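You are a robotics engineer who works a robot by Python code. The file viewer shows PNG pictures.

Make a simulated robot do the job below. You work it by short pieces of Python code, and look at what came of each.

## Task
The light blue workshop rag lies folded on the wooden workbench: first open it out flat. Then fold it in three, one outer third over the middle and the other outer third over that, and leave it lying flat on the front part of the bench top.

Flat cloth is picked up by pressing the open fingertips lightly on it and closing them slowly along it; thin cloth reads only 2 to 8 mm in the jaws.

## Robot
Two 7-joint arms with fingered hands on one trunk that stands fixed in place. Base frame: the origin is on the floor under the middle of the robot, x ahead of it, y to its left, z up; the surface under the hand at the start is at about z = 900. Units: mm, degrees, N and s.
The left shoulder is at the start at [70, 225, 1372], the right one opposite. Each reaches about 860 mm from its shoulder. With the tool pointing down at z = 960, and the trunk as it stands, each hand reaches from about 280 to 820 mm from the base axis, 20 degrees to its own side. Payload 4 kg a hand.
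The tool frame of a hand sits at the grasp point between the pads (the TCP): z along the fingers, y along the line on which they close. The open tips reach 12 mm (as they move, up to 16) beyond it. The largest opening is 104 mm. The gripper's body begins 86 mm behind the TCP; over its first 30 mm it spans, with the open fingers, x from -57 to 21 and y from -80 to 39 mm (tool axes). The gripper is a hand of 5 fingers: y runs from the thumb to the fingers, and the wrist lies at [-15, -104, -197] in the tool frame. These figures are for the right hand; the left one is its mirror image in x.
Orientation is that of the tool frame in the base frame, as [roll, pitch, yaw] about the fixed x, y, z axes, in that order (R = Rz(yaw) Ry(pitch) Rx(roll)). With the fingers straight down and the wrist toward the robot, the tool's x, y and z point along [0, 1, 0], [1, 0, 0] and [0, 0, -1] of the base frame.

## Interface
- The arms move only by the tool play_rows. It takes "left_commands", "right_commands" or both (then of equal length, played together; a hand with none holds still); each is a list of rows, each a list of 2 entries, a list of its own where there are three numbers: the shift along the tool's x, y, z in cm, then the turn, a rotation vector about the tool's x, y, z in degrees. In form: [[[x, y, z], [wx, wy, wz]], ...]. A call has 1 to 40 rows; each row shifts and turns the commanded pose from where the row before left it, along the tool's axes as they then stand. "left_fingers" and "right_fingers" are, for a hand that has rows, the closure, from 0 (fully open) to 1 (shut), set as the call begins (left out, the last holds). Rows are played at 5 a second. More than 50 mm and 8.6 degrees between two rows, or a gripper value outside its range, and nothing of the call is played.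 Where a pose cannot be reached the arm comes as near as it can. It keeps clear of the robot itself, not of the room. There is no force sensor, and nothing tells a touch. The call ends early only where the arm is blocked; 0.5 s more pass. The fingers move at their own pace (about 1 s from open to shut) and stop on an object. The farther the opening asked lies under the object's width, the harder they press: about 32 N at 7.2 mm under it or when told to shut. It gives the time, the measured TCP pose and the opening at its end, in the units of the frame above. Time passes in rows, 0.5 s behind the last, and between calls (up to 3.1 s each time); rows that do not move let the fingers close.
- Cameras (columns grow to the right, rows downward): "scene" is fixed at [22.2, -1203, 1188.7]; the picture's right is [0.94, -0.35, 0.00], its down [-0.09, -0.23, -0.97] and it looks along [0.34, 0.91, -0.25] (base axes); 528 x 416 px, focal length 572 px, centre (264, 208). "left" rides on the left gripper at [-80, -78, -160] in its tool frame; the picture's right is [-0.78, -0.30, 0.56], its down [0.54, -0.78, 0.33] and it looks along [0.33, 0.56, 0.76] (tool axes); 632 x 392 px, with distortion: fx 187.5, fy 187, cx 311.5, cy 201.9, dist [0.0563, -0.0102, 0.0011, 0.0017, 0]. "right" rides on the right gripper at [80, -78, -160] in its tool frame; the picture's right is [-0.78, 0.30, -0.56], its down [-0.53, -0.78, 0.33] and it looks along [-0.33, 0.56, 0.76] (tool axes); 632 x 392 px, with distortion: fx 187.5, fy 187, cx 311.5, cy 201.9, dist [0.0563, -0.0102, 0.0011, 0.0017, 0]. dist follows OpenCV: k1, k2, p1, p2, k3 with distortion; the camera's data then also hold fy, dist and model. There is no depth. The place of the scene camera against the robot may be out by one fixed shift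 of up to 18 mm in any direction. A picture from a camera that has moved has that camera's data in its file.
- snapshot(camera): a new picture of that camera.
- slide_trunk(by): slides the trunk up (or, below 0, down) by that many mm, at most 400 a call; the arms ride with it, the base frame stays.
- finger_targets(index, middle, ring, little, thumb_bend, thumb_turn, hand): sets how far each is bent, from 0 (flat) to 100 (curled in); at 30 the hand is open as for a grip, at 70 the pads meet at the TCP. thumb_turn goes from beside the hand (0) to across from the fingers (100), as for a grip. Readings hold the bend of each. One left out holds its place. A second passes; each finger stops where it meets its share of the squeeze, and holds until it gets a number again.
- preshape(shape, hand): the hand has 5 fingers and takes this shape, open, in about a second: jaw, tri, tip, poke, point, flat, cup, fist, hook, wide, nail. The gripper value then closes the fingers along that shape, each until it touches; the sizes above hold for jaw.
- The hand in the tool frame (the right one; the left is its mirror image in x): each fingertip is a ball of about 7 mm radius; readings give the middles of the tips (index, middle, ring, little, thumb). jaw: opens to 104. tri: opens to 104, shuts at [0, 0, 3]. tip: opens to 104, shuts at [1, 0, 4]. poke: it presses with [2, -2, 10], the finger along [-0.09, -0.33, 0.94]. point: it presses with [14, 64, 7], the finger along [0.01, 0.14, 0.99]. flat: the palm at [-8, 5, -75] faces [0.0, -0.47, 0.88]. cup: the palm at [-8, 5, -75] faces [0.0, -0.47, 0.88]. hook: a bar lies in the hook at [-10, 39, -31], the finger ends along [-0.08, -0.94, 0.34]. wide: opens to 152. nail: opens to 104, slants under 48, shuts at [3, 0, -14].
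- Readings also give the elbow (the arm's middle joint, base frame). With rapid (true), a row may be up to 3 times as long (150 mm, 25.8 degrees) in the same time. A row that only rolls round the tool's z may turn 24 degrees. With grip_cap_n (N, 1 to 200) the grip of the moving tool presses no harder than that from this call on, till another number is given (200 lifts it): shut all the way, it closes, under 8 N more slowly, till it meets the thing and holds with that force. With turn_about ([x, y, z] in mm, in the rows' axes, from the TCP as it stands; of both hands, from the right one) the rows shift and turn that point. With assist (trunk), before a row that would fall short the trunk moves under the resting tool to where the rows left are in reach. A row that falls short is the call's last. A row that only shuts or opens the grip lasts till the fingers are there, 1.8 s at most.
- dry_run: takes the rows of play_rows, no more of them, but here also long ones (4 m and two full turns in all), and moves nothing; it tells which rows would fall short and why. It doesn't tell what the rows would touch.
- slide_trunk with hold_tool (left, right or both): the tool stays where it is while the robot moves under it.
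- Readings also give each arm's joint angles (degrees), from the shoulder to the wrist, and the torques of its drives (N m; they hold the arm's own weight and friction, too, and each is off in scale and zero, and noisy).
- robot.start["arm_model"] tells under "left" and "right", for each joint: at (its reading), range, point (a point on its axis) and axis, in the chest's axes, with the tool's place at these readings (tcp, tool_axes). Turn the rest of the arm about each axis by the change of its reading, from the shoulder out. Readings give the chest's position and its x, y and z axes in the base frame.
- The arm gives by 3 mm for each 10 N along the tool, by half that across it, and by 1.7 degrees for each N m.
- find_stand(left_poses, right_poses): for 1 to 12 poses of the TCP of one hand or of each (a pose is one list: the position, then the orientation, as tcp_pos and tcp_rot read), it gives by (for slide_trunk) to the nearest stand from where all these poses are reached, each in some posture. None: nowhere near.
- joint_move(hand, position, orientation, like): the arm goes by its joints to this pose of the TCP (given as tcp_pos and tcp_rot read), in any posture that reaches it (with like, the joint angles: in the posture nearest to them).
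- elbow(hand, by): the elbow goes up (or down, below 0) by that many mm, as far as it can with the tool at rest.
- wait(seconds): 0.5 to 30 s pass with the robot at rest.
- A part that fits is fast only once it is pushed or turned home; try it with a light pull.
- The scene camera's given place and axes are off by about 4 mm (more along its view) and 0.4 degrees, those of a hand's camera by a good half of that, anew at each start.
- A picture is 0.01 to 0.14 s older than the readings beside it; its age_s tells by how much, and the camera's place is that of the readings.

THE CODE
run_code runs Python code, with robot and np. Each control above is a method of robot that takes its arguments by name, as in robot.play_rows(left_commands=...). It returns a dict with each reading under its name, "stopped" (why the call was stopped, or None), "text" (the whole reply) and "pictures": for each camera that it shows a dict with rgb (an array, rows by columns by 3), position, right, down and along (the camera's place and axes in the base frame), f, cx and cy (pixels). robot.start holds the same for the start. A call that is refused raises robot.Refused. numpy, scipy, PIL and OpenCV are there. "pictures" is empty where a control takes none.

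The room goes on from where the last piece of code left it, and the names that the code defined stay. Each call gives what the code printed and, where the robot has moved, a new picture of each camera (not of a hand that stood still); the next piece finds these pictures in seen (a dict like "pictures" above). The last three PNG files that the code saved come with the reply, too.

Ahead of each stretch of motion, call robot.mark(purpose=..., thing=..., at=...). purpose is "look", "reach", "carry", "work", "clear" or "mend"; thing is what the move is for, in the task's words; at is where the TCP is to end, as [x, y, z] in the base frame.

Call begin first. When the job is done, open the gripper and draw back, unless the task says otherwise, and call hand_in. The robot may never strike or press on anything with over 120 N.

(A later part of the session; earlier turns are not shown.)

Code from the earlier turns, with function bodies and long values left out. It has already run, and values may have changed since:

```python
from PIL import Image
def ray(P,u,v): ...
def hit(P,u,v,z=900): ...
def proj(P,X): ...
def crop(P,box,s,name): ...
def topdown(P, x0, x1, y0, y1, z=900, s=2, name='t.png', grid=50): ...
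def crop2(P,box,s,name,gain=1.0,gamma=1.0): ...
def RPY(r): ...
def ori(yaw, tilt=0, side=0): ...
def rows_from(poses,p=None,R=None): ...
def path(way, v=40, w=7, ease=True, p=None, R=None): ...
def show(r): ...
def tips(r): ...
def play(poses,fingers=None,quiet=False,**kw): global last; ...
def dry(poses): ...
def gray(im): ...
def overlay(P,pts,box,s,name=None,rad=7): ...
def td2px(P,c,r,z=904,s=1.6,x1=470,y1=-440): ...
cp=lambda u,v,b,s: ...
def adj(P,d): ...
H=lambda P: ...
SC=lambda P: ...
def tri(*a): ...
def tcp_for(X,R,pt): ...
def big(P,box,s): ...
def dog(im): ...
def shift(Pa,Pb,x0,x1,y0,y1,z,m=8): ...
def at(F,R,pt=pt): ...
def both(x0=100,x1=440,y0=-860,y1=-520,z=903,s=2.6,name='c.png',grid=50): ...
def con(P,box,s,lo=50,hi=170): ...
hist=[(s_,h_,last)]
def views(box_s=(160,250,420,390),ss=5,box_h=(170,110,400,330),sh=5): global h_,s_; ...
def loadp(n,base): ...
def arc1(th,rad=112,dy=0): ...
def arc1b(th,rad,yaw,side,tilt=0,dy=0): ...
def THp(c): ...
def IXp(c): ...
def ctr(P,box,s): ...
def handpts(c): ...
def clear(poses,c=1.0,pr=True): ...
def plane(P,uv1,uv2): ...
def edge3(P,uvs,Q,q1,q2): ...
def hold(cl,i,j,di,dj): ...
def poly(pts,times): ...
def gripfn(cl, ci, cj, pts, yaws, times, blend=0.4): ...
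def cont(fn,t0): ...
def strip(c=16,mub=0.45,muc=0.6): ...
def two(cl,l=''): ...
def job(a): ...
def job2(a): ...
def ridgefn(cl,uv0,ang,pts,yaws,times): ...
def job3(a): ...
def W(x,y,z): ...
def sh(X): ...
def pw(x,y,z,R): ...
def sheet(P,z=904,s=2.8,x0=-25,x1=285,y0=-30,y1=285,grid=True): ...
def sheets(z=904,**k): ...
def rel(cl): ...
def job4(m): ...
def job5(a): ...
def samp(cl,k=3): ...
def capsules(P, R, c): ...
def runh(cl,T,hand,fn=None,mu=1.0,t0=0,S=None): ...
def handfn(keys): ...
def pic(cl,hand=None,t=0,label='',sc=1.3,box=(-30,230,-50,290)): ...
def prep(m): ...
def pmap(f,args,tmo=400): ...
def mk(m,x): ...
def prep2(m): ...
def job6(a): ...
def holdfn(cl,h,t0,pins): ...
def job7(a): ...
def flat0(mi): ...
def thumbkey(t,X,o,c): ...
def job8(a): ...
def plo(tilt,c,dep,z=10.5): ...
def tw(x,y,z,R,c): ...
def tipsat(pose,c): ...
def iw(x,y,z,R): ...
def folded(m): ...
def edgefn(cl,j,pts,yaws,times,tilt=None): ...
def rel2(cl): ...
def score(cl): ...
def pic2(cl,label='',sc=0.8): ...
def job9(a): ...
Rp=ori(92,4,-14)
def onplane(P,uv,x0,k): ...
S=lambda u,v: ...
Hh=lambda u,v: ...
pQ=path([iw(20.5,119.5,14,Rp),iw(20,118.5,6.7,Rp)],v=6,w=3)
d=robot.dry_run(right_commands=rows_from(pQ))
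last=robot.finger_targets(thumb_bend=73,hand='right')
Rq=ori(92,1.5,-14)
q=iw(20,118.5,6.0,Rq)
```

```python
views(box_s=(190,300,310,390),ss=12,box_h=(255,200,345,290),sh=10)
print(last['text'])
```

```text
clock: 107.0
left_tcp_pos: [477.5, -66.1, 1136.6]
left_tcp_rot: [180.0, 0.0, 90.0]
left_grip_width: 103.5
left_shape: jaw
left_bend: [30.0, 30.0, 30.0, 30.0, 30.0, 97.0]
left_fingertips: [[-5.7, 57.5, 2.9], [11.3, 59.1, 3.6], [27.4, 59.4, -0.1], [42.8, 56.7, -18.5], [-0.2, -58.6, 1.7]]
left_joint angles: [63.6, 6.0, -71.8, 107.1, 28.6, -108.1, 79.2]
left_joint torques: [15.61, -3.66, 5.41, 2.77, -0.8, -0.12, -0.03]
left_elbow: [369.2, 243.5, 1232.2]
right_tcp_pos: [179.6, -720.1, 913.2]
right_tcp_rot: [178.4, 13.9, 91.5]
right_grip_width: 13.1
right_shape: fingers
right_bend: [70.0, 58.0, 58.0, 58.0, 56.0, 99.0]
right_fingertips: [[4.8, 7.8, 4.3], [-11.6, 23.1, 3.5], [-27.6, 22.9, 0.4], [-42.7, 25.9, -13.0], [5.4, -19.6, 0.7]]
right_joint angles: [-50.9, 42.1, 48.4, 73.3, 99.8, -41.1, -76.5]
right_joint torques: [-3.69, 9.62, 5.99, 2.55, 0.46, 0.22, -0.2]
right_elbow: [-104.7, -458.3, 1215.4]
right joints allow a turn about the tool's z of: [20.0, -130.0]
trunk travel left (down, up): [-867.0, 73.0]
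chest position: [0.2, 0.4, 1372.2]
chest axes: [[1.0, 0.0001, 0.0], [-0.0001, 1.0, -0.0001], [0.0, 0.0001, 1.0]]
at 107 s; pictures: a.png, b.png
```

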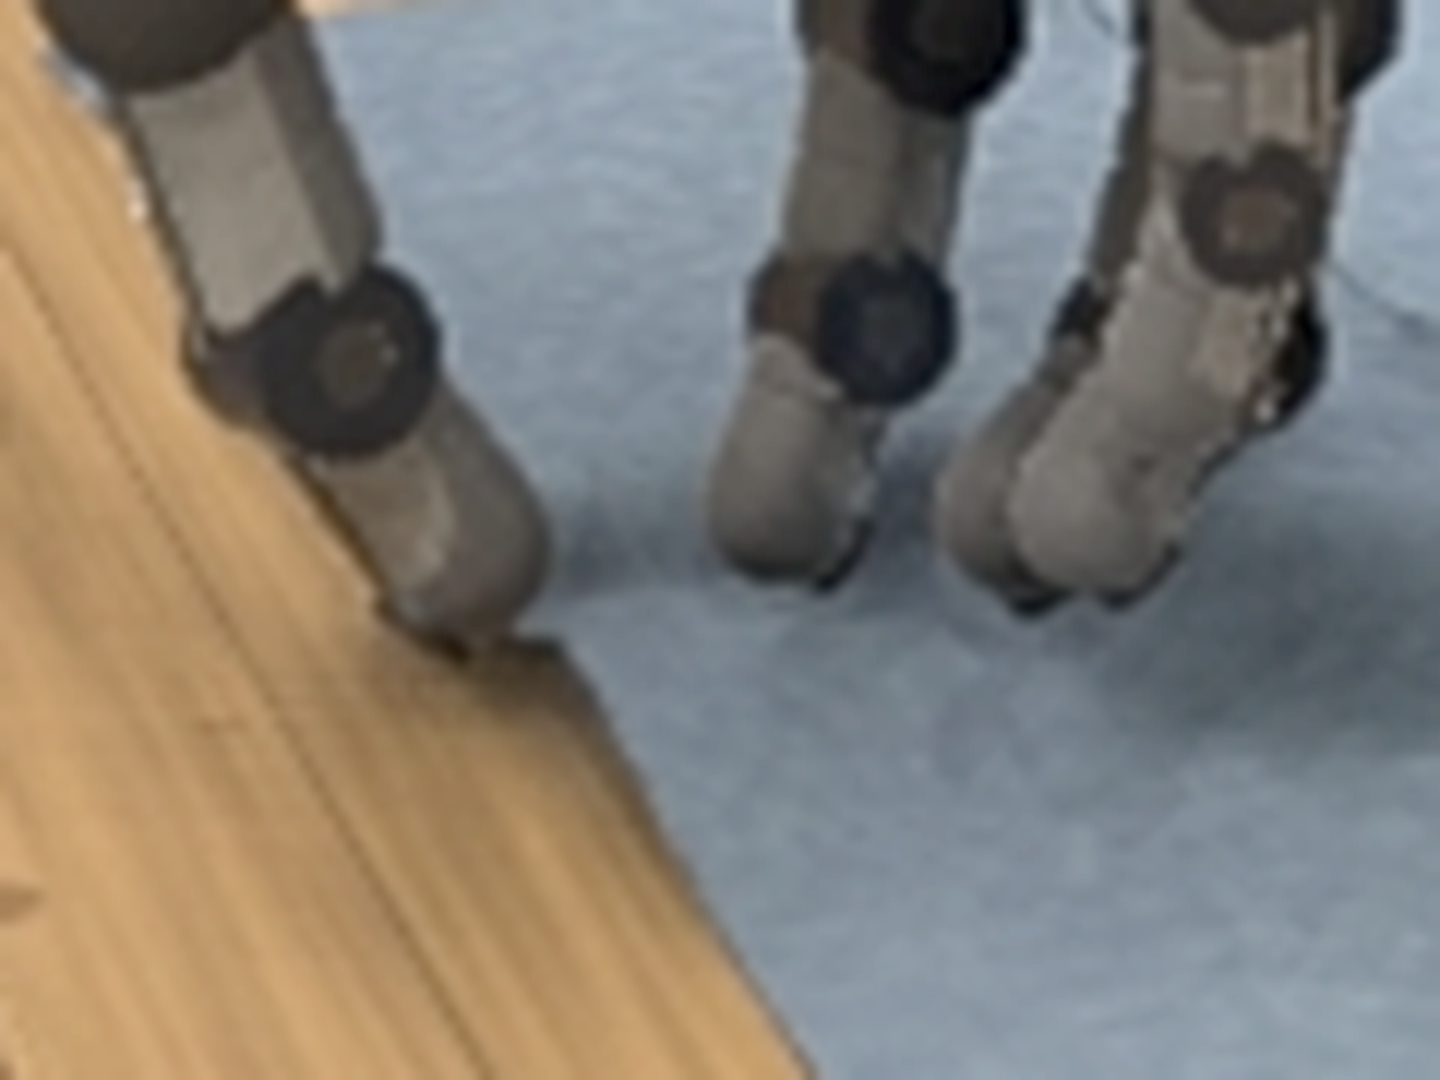

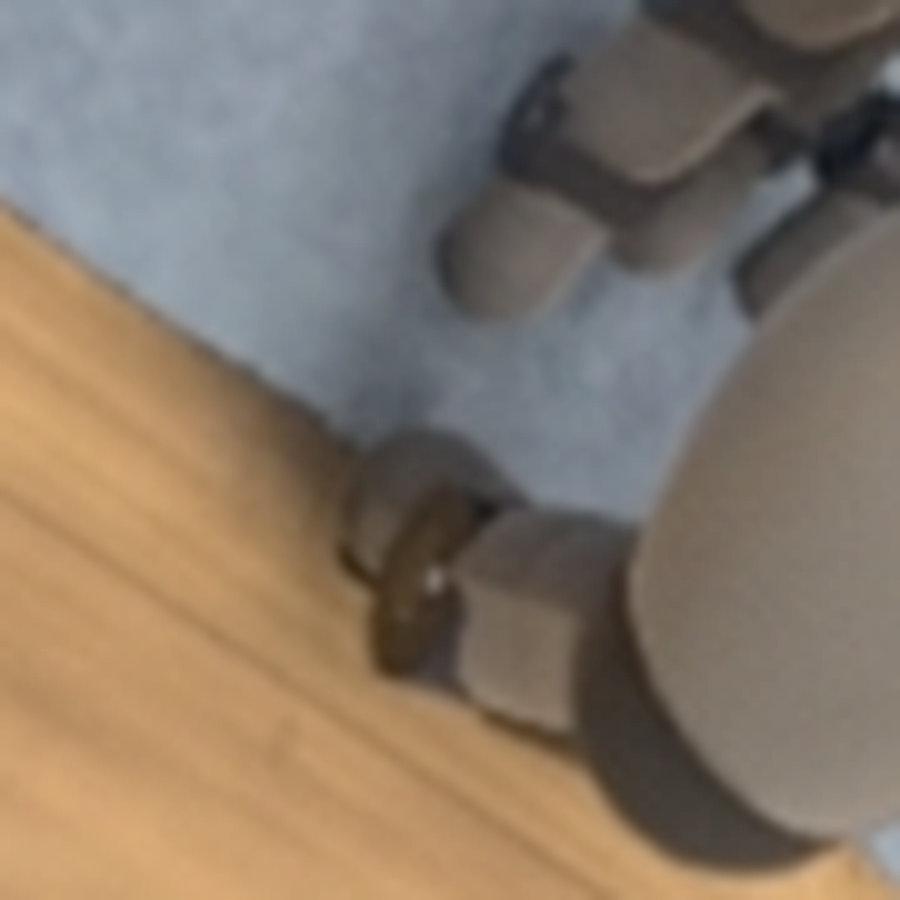

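```python
last=robot.finger_targets(thumb_bend=73,thumb_turn=100,hand='right'); show(last); print(last['right_fingertips']); print([sh(t).tolist() for t in tips(last)])
views(box_s=(190,300,310,390),ss=12,box_h=(255,200,345,290),sh=10)
```

```text
t 108.3 stopped None tcp [179.5, -720.5, 913.6] [178.4, 14.0, 91.4] w 0.2 cmd [ 179.5 -722.9  913.1]
  joints [-50.9, 42.1, 48.5, 73.3, 99.9, -41.1, -76.6] elbow [-104.7, -458.3, 1215.4] chest [0.1, 0.3, 1372.3]
  torq [-4.41, 9.97, 5.2, 2.6, 0.41, 0.02, -0.14] bend [69.0, 58.0, 58.0, 58.0, 72.0, 100.0]
  tips(base) [[186.4, -715.5, 908.6], [203.0, -731.9, 913.6], [203.0, -746.7, 920.5], [206.0, -758.0, 937.2], [175.0, -719.8, 912.4]]
[[5.9, 6.9, 3.9], [-11.6, 23.1, 3.5], [-27.6, 22.9, 0.4], [-42.7, 25.9, -13.0], [1.1, -4.5, 0.8]]
[[19.7, 121.1, 6.6], [34.4, 103.0, 11.6], [32.9, 88.3, 18.5], [34.5, 76.7, 35.2], [7.9, 118.1, 10.4]]
at 108 s; pictures: scene, right, a.png, b.png
```

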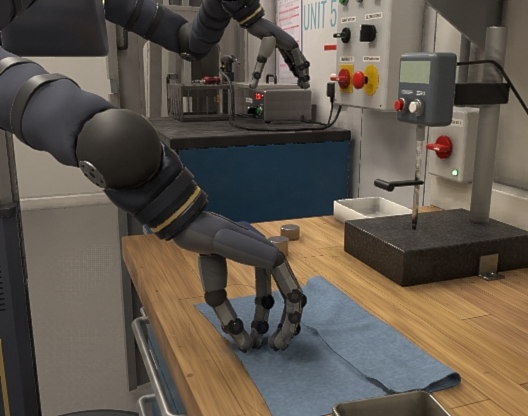

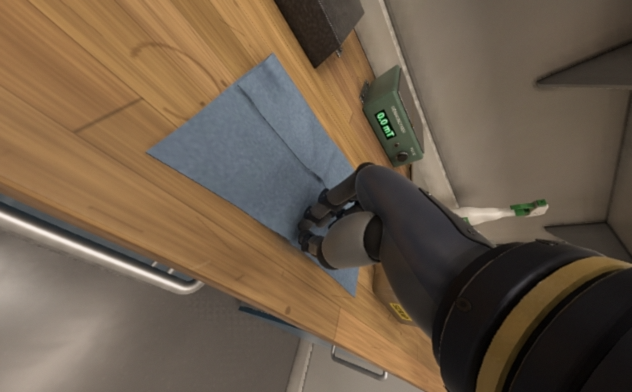

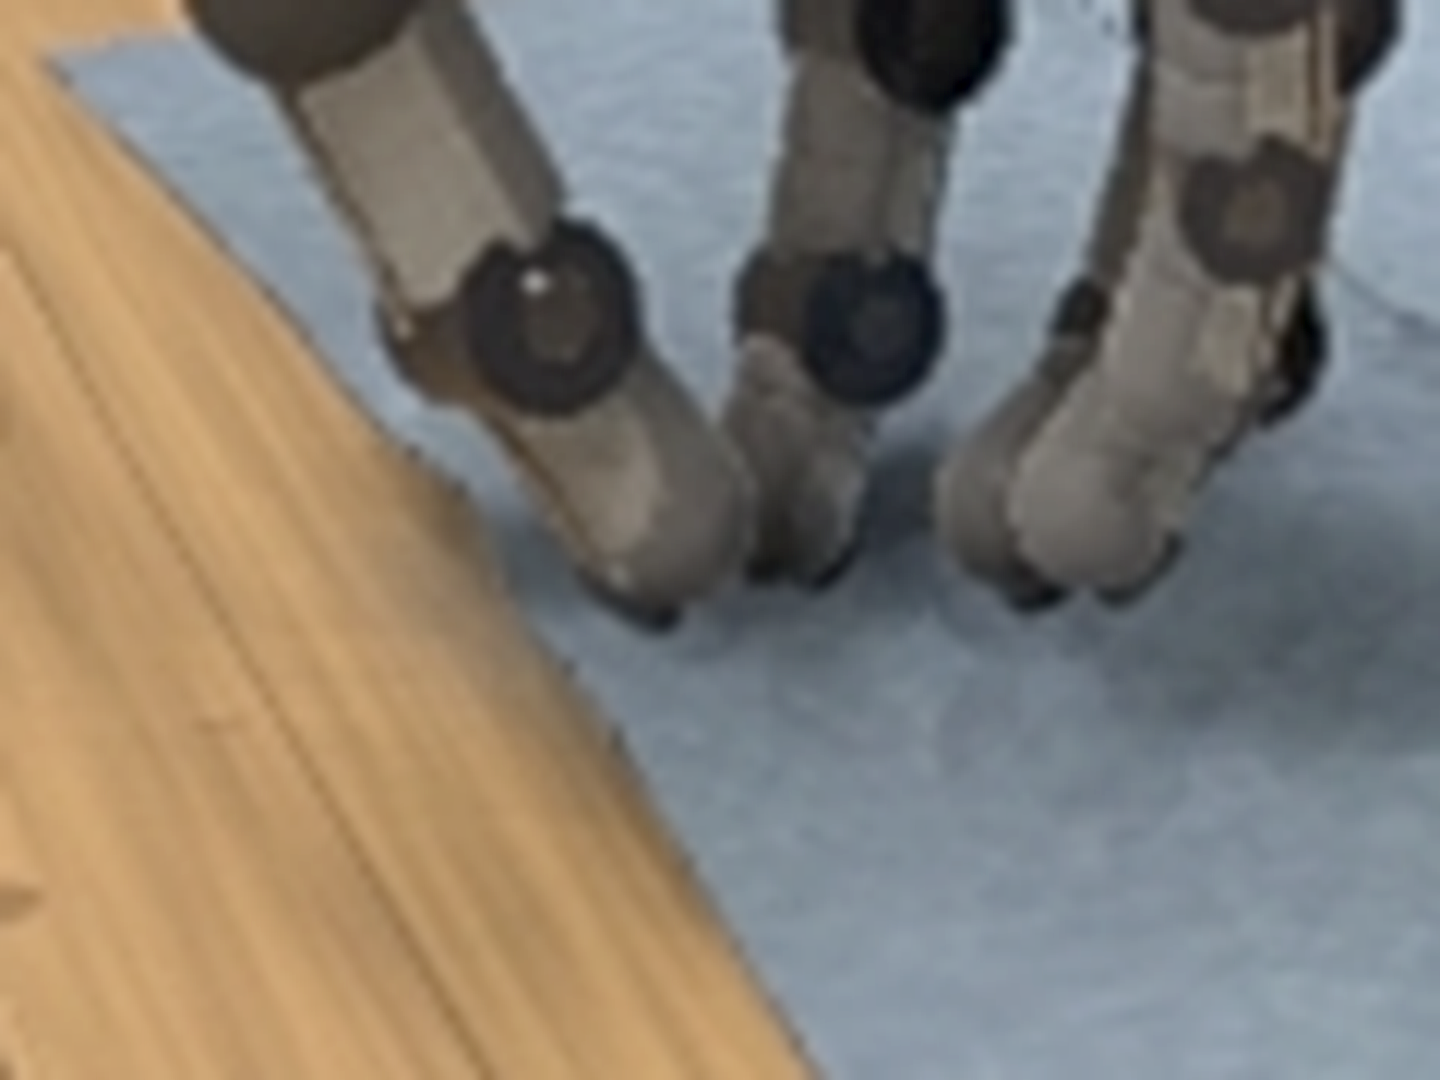

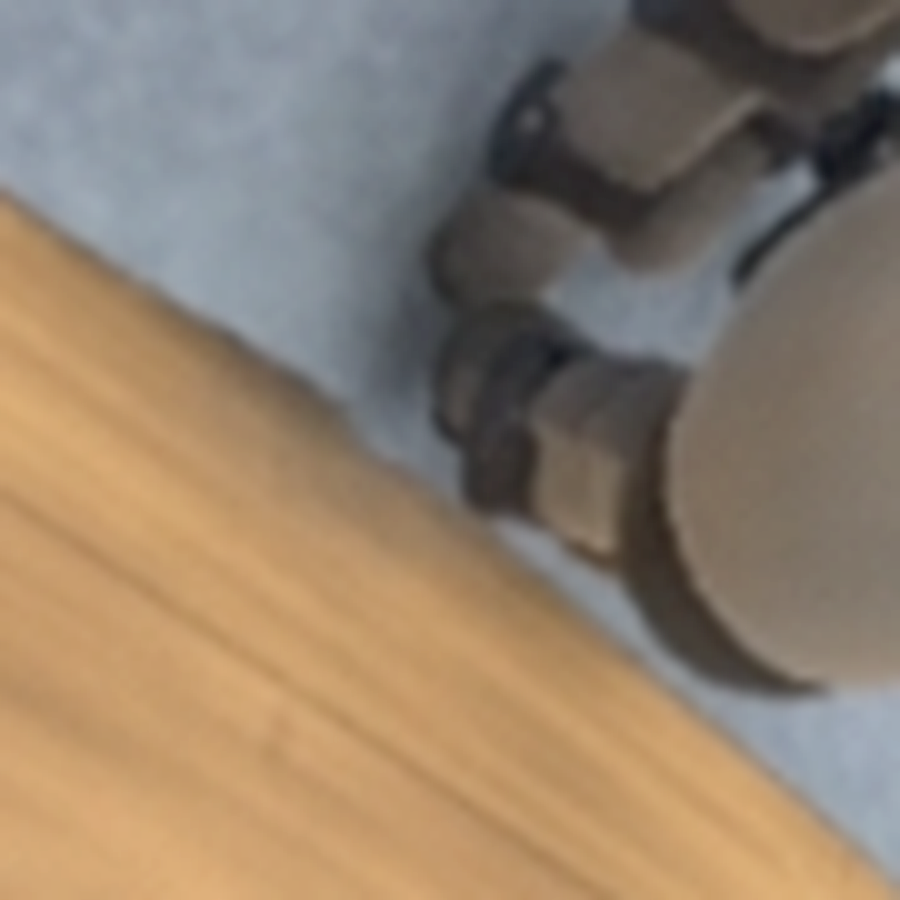

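```python
Rr=ori(68,2.5,-14)
pR=path([iw(20,118.5,12,ori(90,1.5,-14)),iw(21,119.5,15,Rr)],v=5,w=7)
d=robot.dry_run(right_commands=rows_from(pR+[iw(21,119.5,6,Rr)])); print(len(pR),d['text'][:30]); assert 'every row is in reach' in d['text']; assert clear(pR,0.7)>15
robot.mark(purpose='mend',thing='middle of the front edge of the rag',at=[float(v) for v in iw(21,119.5,6,Rr)[0]])
play(pR,quiet=True)
last=robot.finger_targets(index=69,thumb_bend=53,hand='right'); show(last); print(last['right_fingertips']); print([sh(t).tolist() for t in tips(last)])
views(box_s=(190,300,310,390),ss=12,box_h=(255,200,345,290),sh=10)
```

```text
6 every row is in reach
right fi
{}
t 111.2 stopped None tcp [179.7, -716.2, 921.5] [177.5, 13.6, 67.5] w 16.8 cmd [ 179.  -718.3  921.9]
  joints [-47.4, 33.8, 51.8, 86.6, 61.8, -37.7, -30.1] elbow [-117.7, -423.1, 1182.1] chest [-0.3, -0.9, 1372.2]
  torq [-3.9, 10.85, 6.67, 4.01, 0.18, 0.74, -0.18] bend [68.0, 58.0, 58.0, 58.0, 60.0, 100.0]
  tips(base) [[190.1, -715.6, 915.9], [196.6, -736.0, 921.8], [190.6, -749.6, 928.6], [188.5, -761.2, 945.3], [158.2, -706.9, 917.4]]
[[5.7, 9.2, 4.8], [-11.6, 23.1, 3.5], [-27.6, 22.9, 0.4], [-42.7, 25.9, -13.0], [1.3, -23.6, 2.9]]
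[[23.4, 120.5, 13.9], [27.6, 99.5, 19.8], [20.2, 86.7, 26.6], [16.8, 75.5, 43.3], [-7.4, 132.7, 15.4]]
at 111 s; pictures: scene, right, a.png, b.png
```

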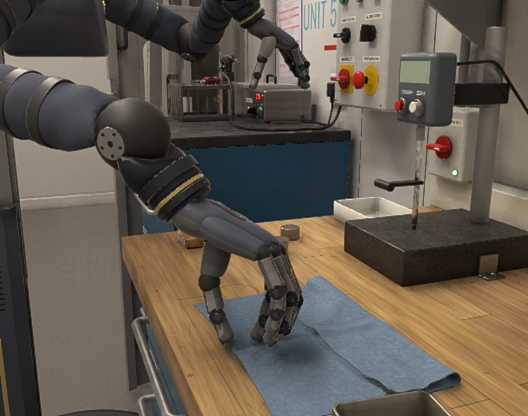

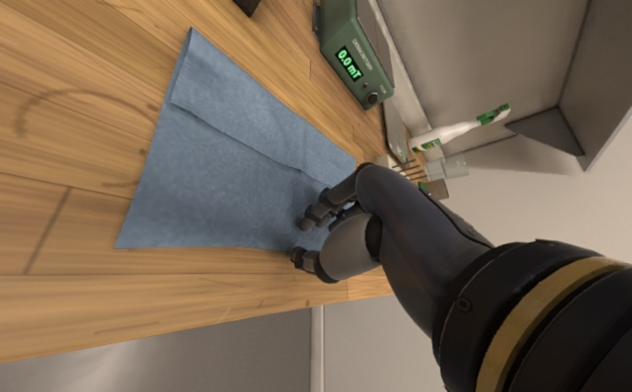

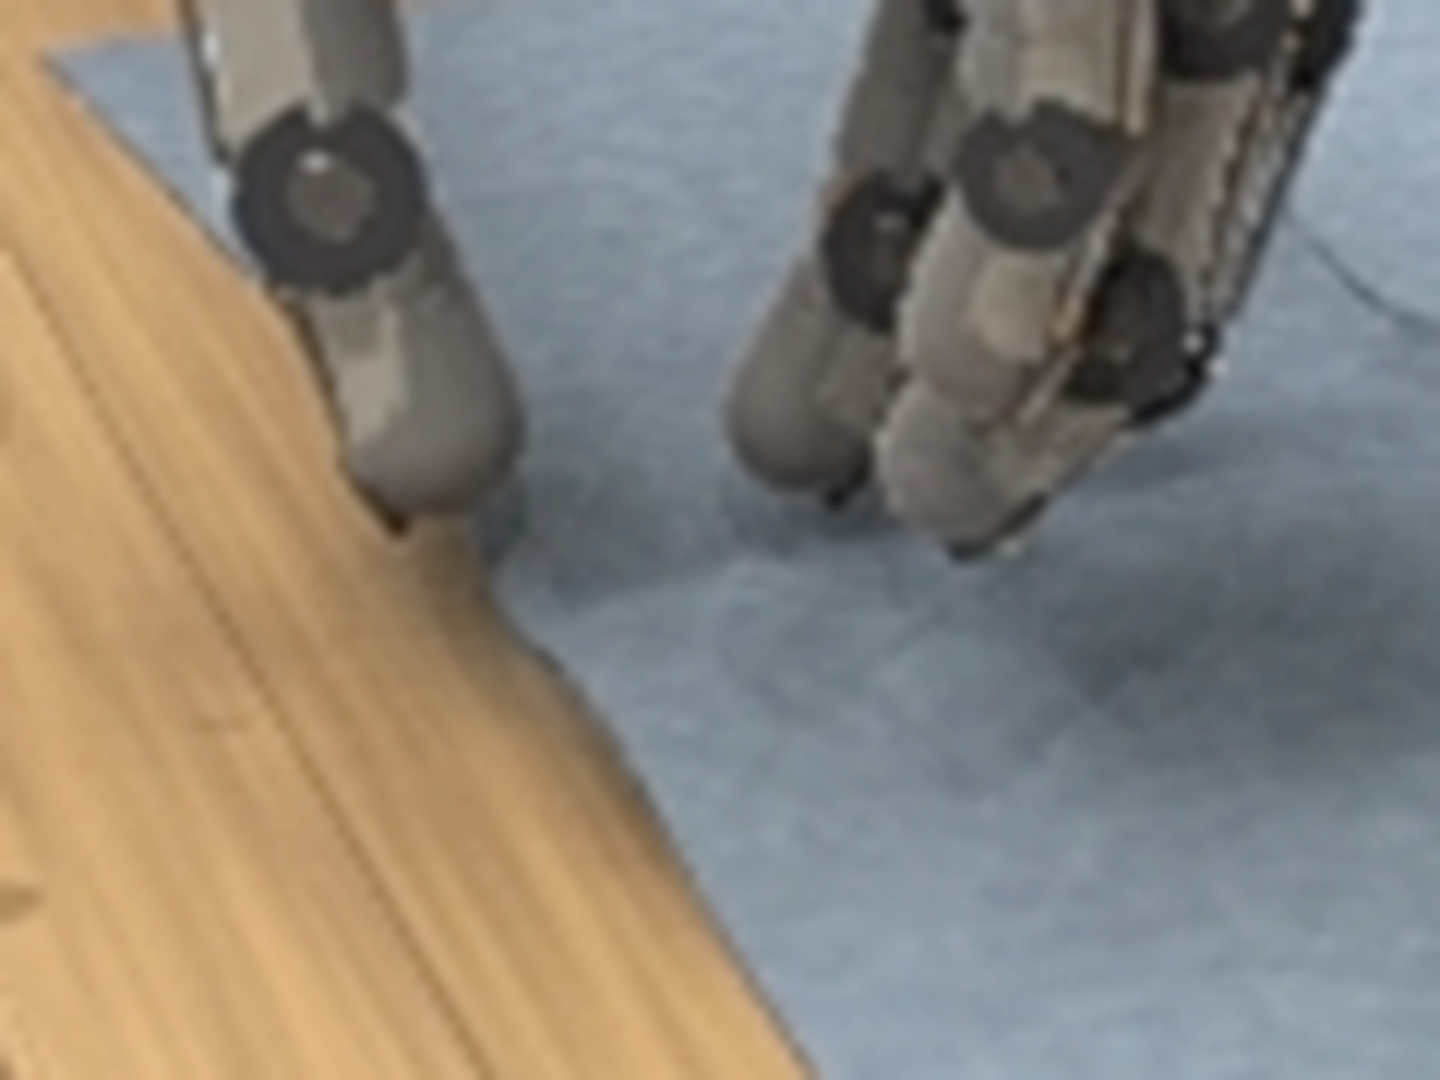

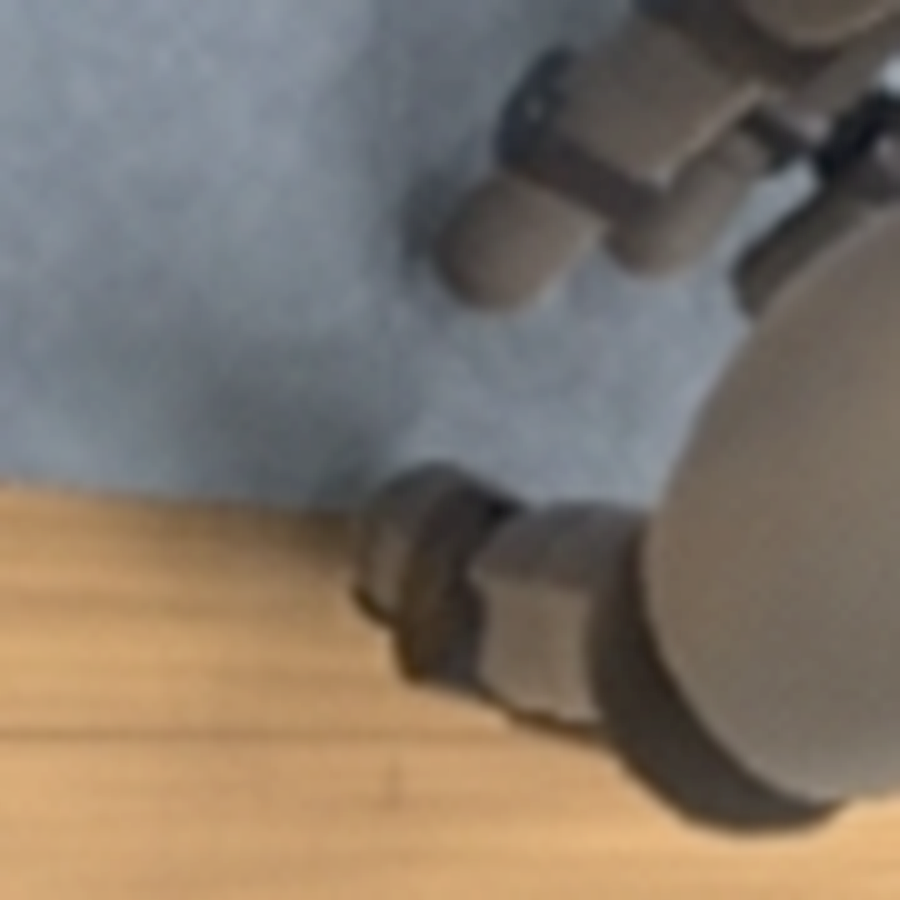

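```python
pS=path([iw(19,118.5,13.5,Rr),iw(18.5,118.5,9.5,Rr)],v=2.5,w=3)
play(pS); print(len(pS),last['right_fingertips']); print([sh(t).tolist() for t in tips(last)])
views(box_s=(190,300,310,390),ss=12,box_h=(255,200,345,290),sh=10)
```

```text
t 112.5 stopped None tcp [177.5, -715.8, 915.9] [177.5, 13.6, 67.5] w 23.9 cmd [ 176.6 -719.5  916.4]
  joints [-47.1, 33.6, 51.3, 85.6, 62.5, -37.0, -31.3] elbow [-117.3, -421.1, 1181.0] chest [-0.2, -0.9, 1372.2]
  torq [-4.62, 10.94, 6.96, 3.63, 0.27, 0.73, -0.22] bend [68.0, 58.0, 58.0, 58.0, 54.0, 100.0]
  tips(base) [[187.9, -715.2, 910.3], [194.4, -735.6, 916.2], [188.4, -749.2, 923.0], [186.3, -760.8, 939.7], [149.8, -705.6, 911.1]]
5 [[5.7, 9.2, 4.8], [-11.6, 23.1, 3.5], [-27.6, 22.9, 0.4], [-42.7, 25.9, -13.0], [0.0, -29.7, 3.6]]
[[21.2, 121.2, 8.3], [25.5, 100.2, 14.2], [18.1, 87.3, 21.0], [14.7, 76.1, 37.7], [-15.6, 134.9, 9.1]]
at 113 s; pictures: scene, right, a.png, b.png
```

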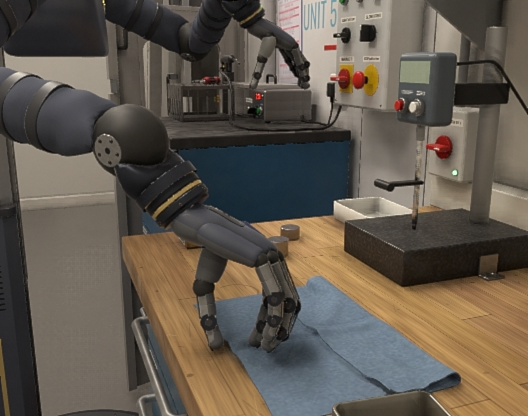

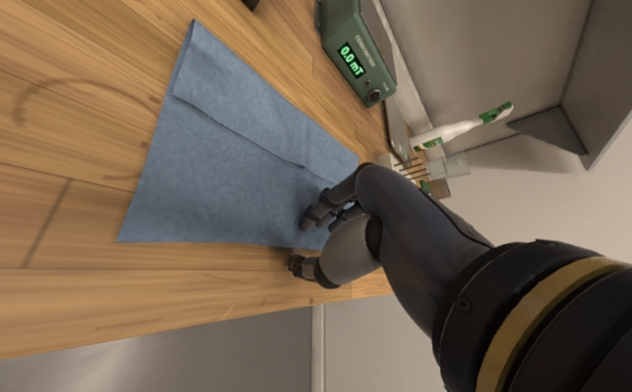

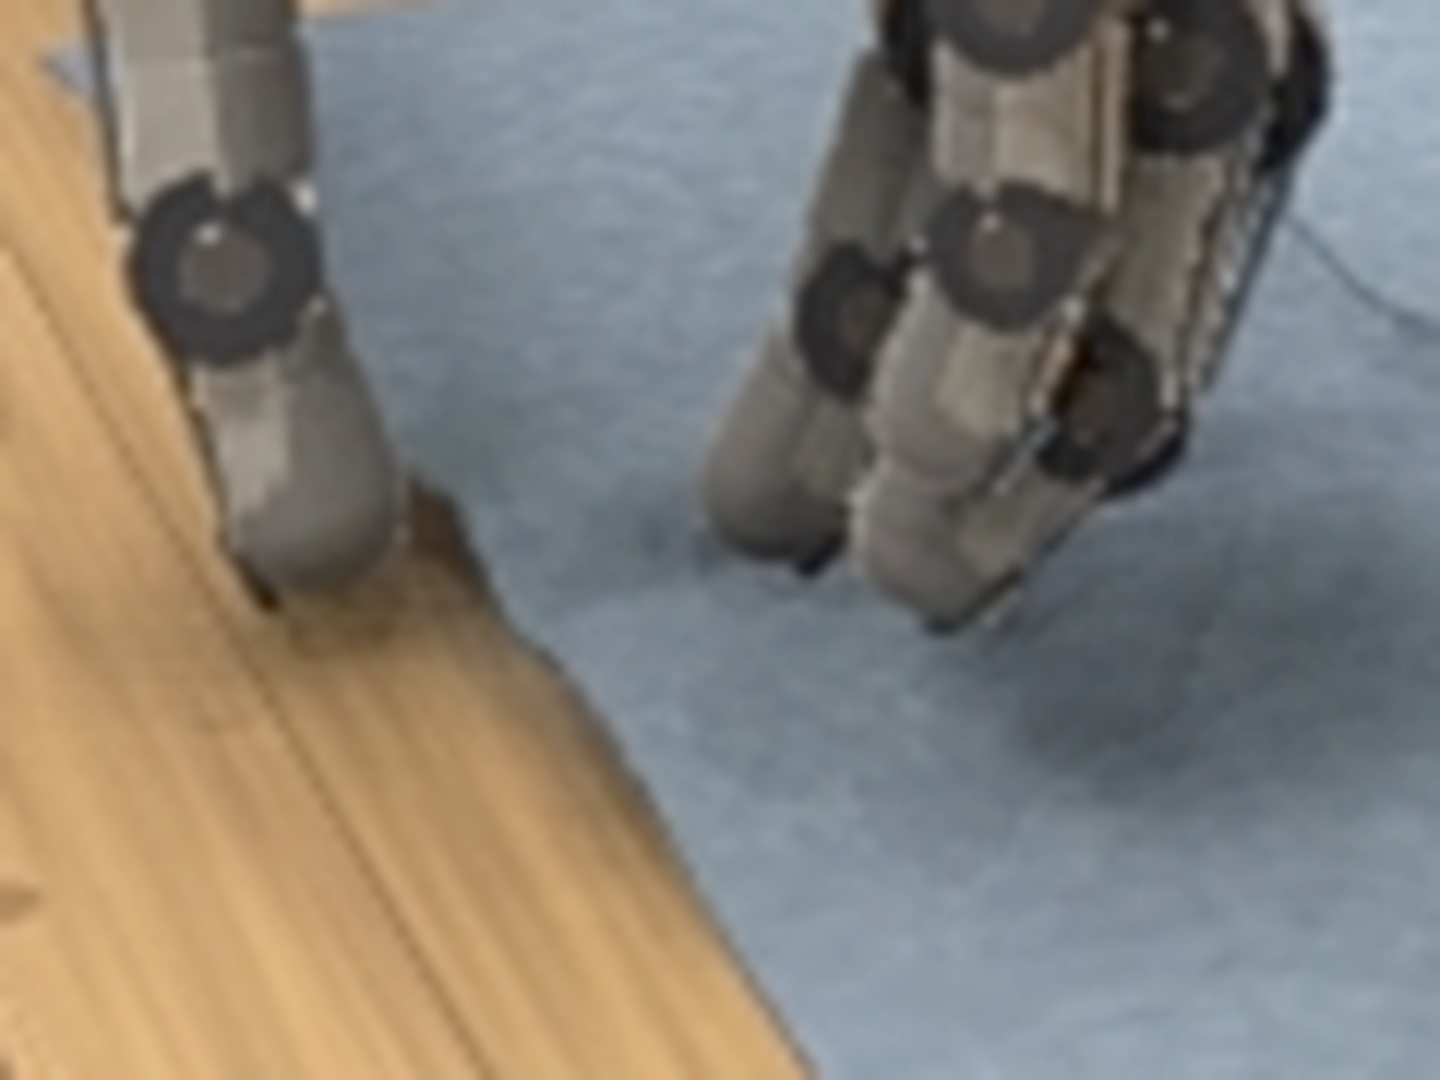

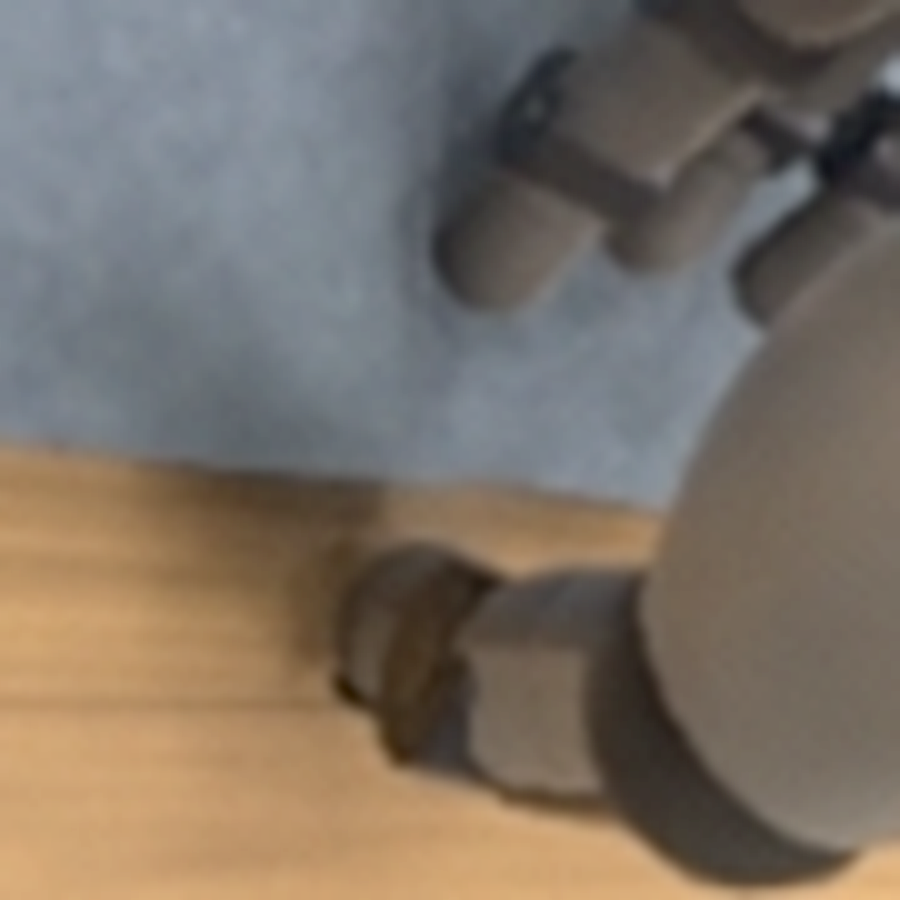

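```python
Rs=ori(68,-0.7,-14)
q1=iw(18.5,122,9,ori(68,1.5,-14)); q2=iw(18.5,122,7.2,Rs)
play([q1,q2]); print(last['right_fingertips']); T_=[sh(t).tolist() for t in tips(last)]; print(T_)
views(box_s=(190,300,310,390),ss=12,box_h=(255,200,345,290),sh=10)
```

```text
t 113.5 stopped None tcp [177.3, -713.4, 913.5] [-179.5, 13.8, 68.1] w 23.4 cmd [ 176.5 -716.2  914.6]
  joints [-47.2, 34.8, 50.7, 86.0, 59.8, -39.6, -28.3] elbow [-111.1, -426.3, 1184.1] chest [-0.4, -0.8, 1372.2]
  torq [-4.31, 10.16, 6.54, 3.58, 0.23, 0.76, -0.21] bend [68.0, 58.0, 58.0, 58.0, 54.0, 100.0]
  tips(base) [[186.7, -711.9, 908.6], [194.2, -733.3, 912.7], [188.5, -746.9, 919.5], [187.1, -758.8, 936.1], [149.4, -703.1, 910.3]]
[[5.9, 8.2, 3.5], [-11.6, 23.1, 3.5], [-27.6, 22.9, 0.4], [-42.7, 25.9, -13.0], [0.0, -29.7, 3.6]]
[[20.4, 124.6, 6.6], [25.5, 102.6, 10.7], [18.4, 89.6, 17.5], [15.7, 78.0, 34.1], [-15.7, 137.5, 8.3]]
at 114 s; pictures: scene, right, a.png, b.png
```

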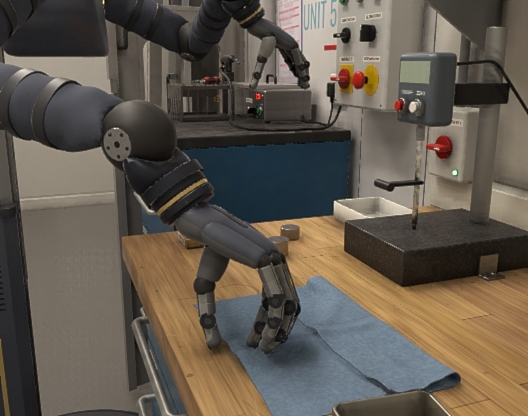

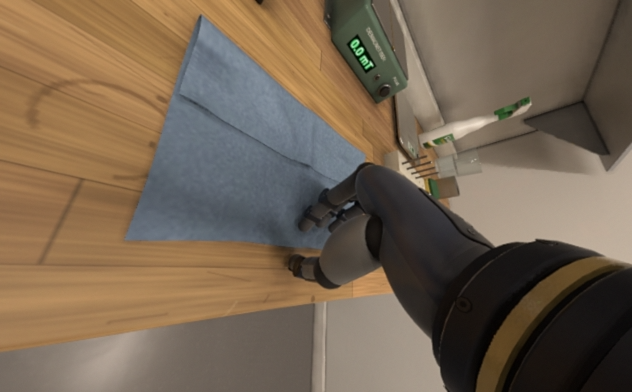

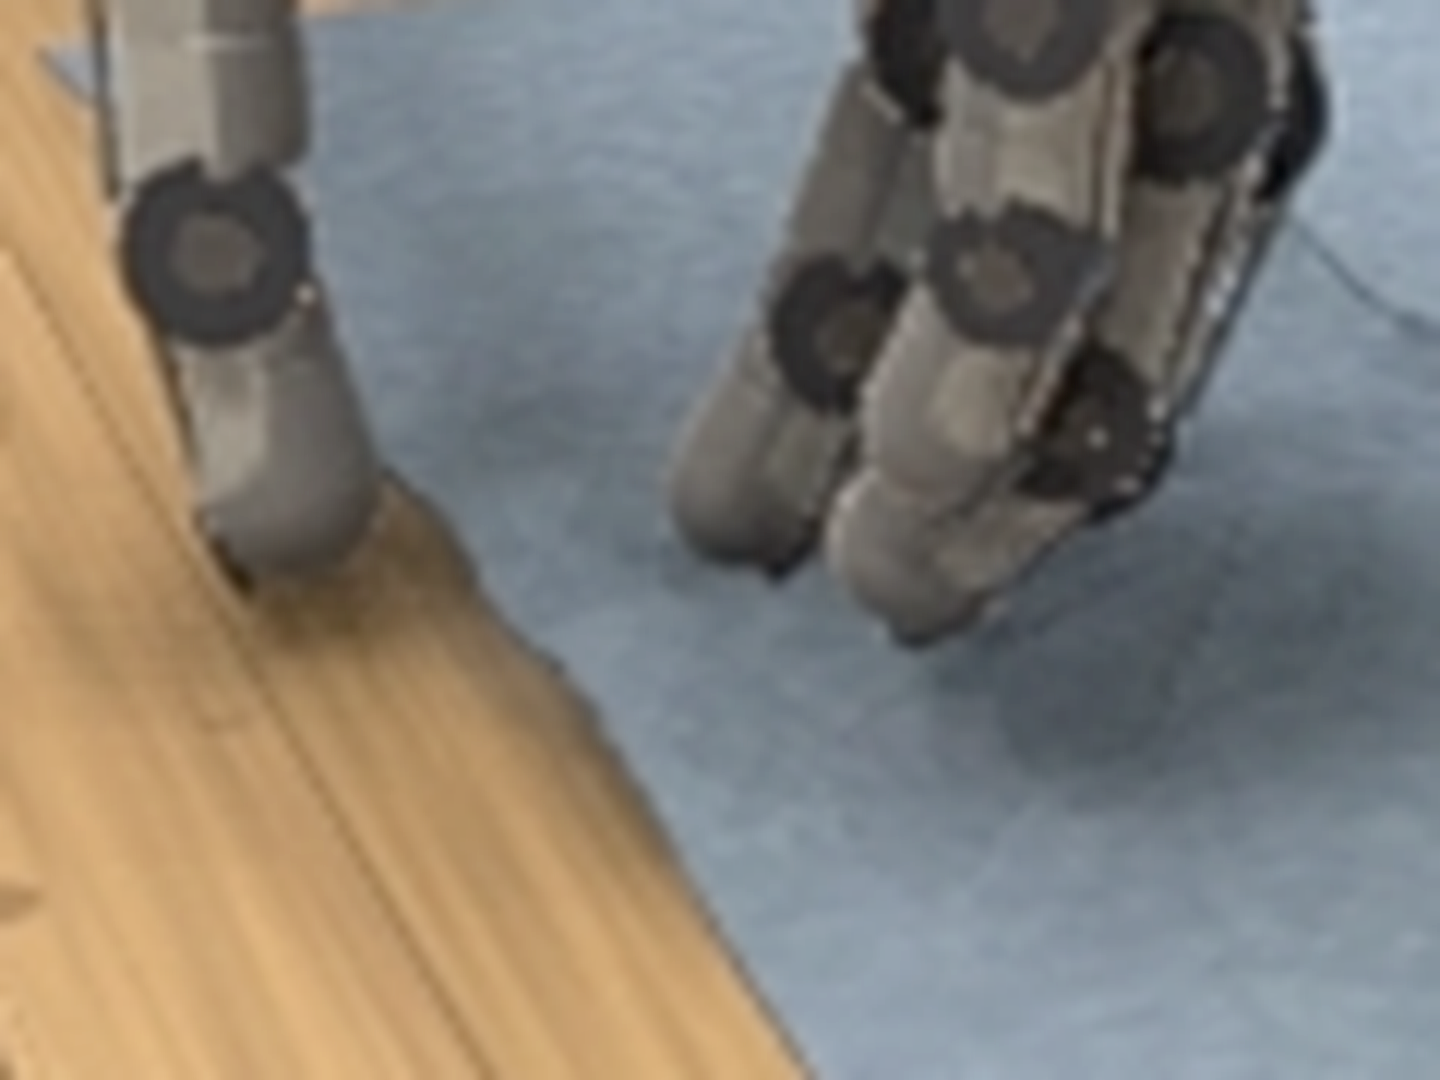

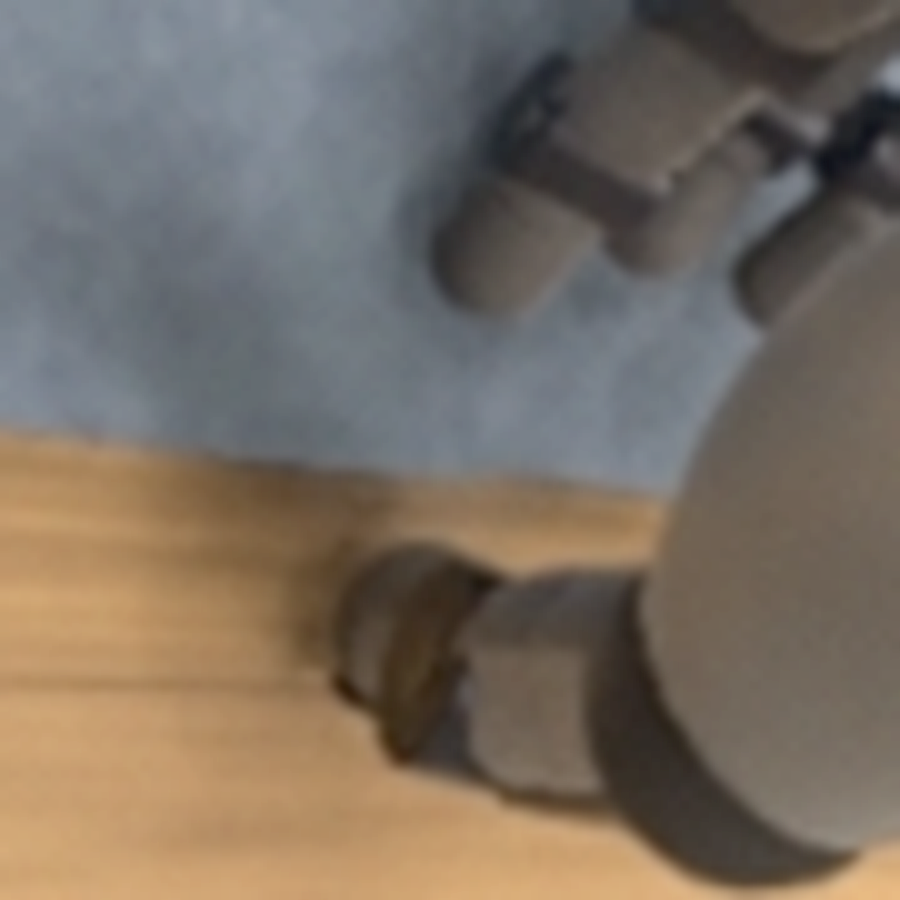

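```python
last=robot.finger_targets(thumb_bend=73,hand='right'); show(last); print(last['right_fingertips']); print([sh(t).tolist() for t in tips(last)])
views(box_s=(190,300,310,390),ss=12,box_h=(255,200,345,290),sh=10)
```

```text
t 114.9 stopped None tcp [176.9, -713.5, 913.4] [-179.6, 13.9, 68.1] w 0.0 cmd [ 176.5 -716.2  914.6]
  joints [-47.2, 34.7, 50.7, 85.9, 59.9, -39.6, -28.4] elbow [-111.1, -426.3, 1184.1] chest [-0.3, -0.8, 1372.3]
  torq [-3.91, 10.58, 6.34, 3.8, 0.19, 0.57, -0.17] bend [69.0, 58.0, 58.0, 58.0, 72.0, 100.0]
  tips(base) [[186.1, -710.6, 907.7], [193.8, -733.4, 912.6], [188.1, -747.0, 919.5], [186.7, -758.8, 936.1], [172.7, -711.1, 911.9]]
[[7.3, 7.5, 4.0], [-11.6, 23.1, 3.5], [-27.6, 22.9, 0.4], [-42.7, 25.9, -13.0], [1.0, -4.8, 1.3]]
[[20.0, 126.0, 5.7], [25.1, 102.5, 10.6], [18.0, 89.5, 17.5], [15.3, 78.0, 34.1], [6.6, 126.9, 9.9]]
at 115 s; pictures: scene, right, a.png, b.png
```

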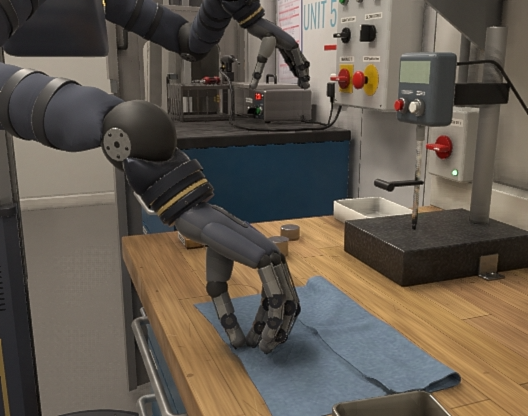

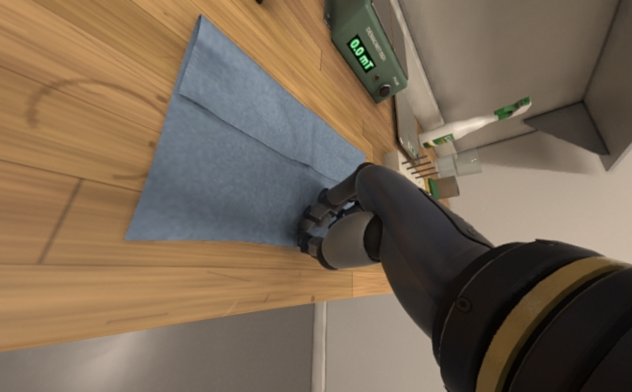

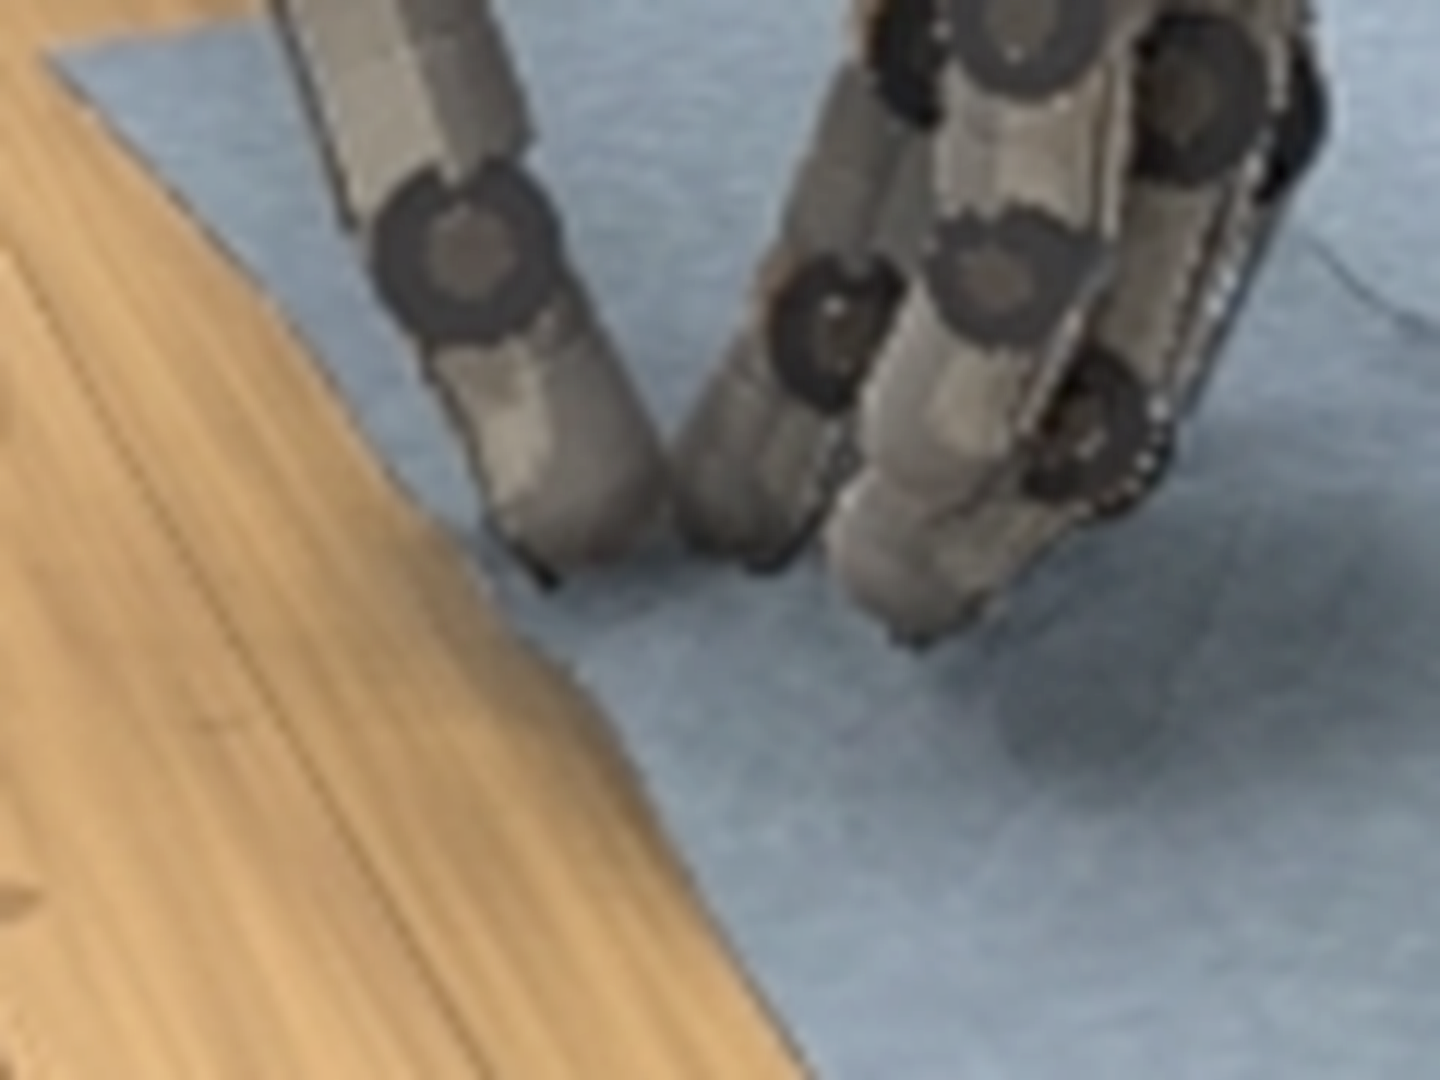

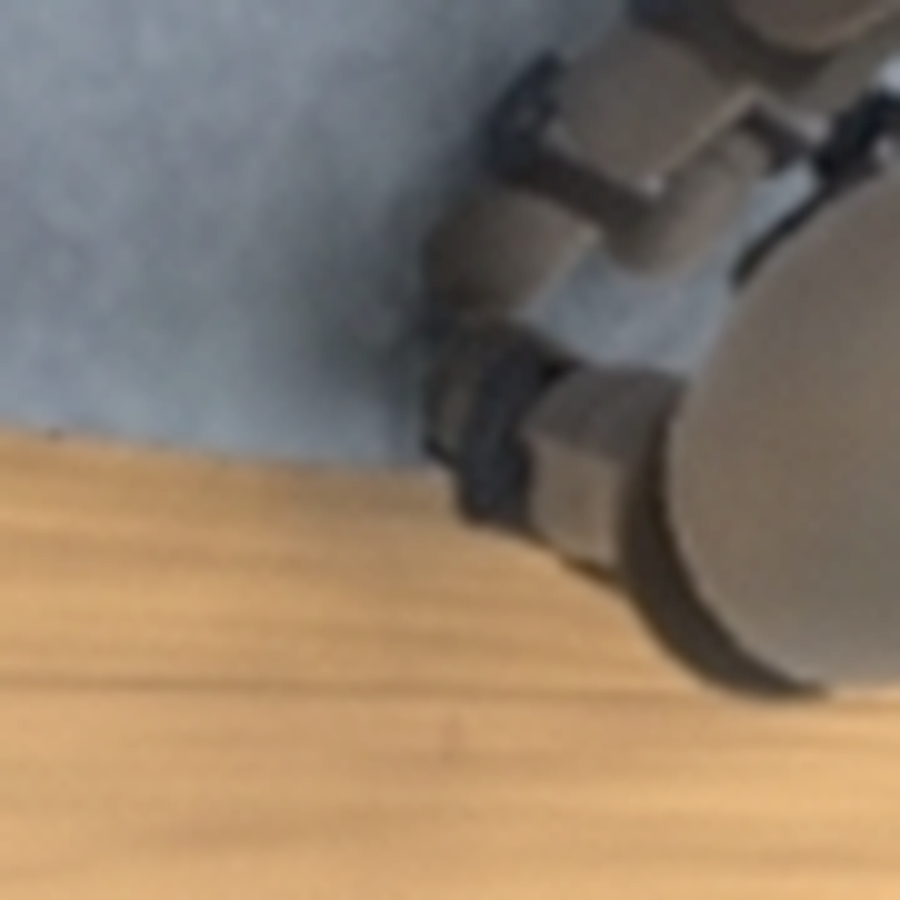

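```python
a=np.array(Image.fromarray(s_['rgb']).crop((100,230,260,416)).resize((960,1116),Image.LANCZOS))
Image.fromarray(a).save('a.png')
hA=[h for s,h,l in hist if l['clock']==103.9][0]
Image.fromarray(hA['rgb']).crop((0,150,420,392)).resize((1680,968),Image.LANCZOS).save('b.png')
Image.fromarray(h_['rgb']).crop((0,200,420,392)).resize((1680,768),Image.LANCZOS).save('c.png')
print(hA['position'],h_['position'])
```

```text
[  90.41784441 -609.2888464  1040.07391782] [ 146.55975978 -580.61321077 1048.87816339]
at 115 s; pictures: a.png, b.png, c.png
```

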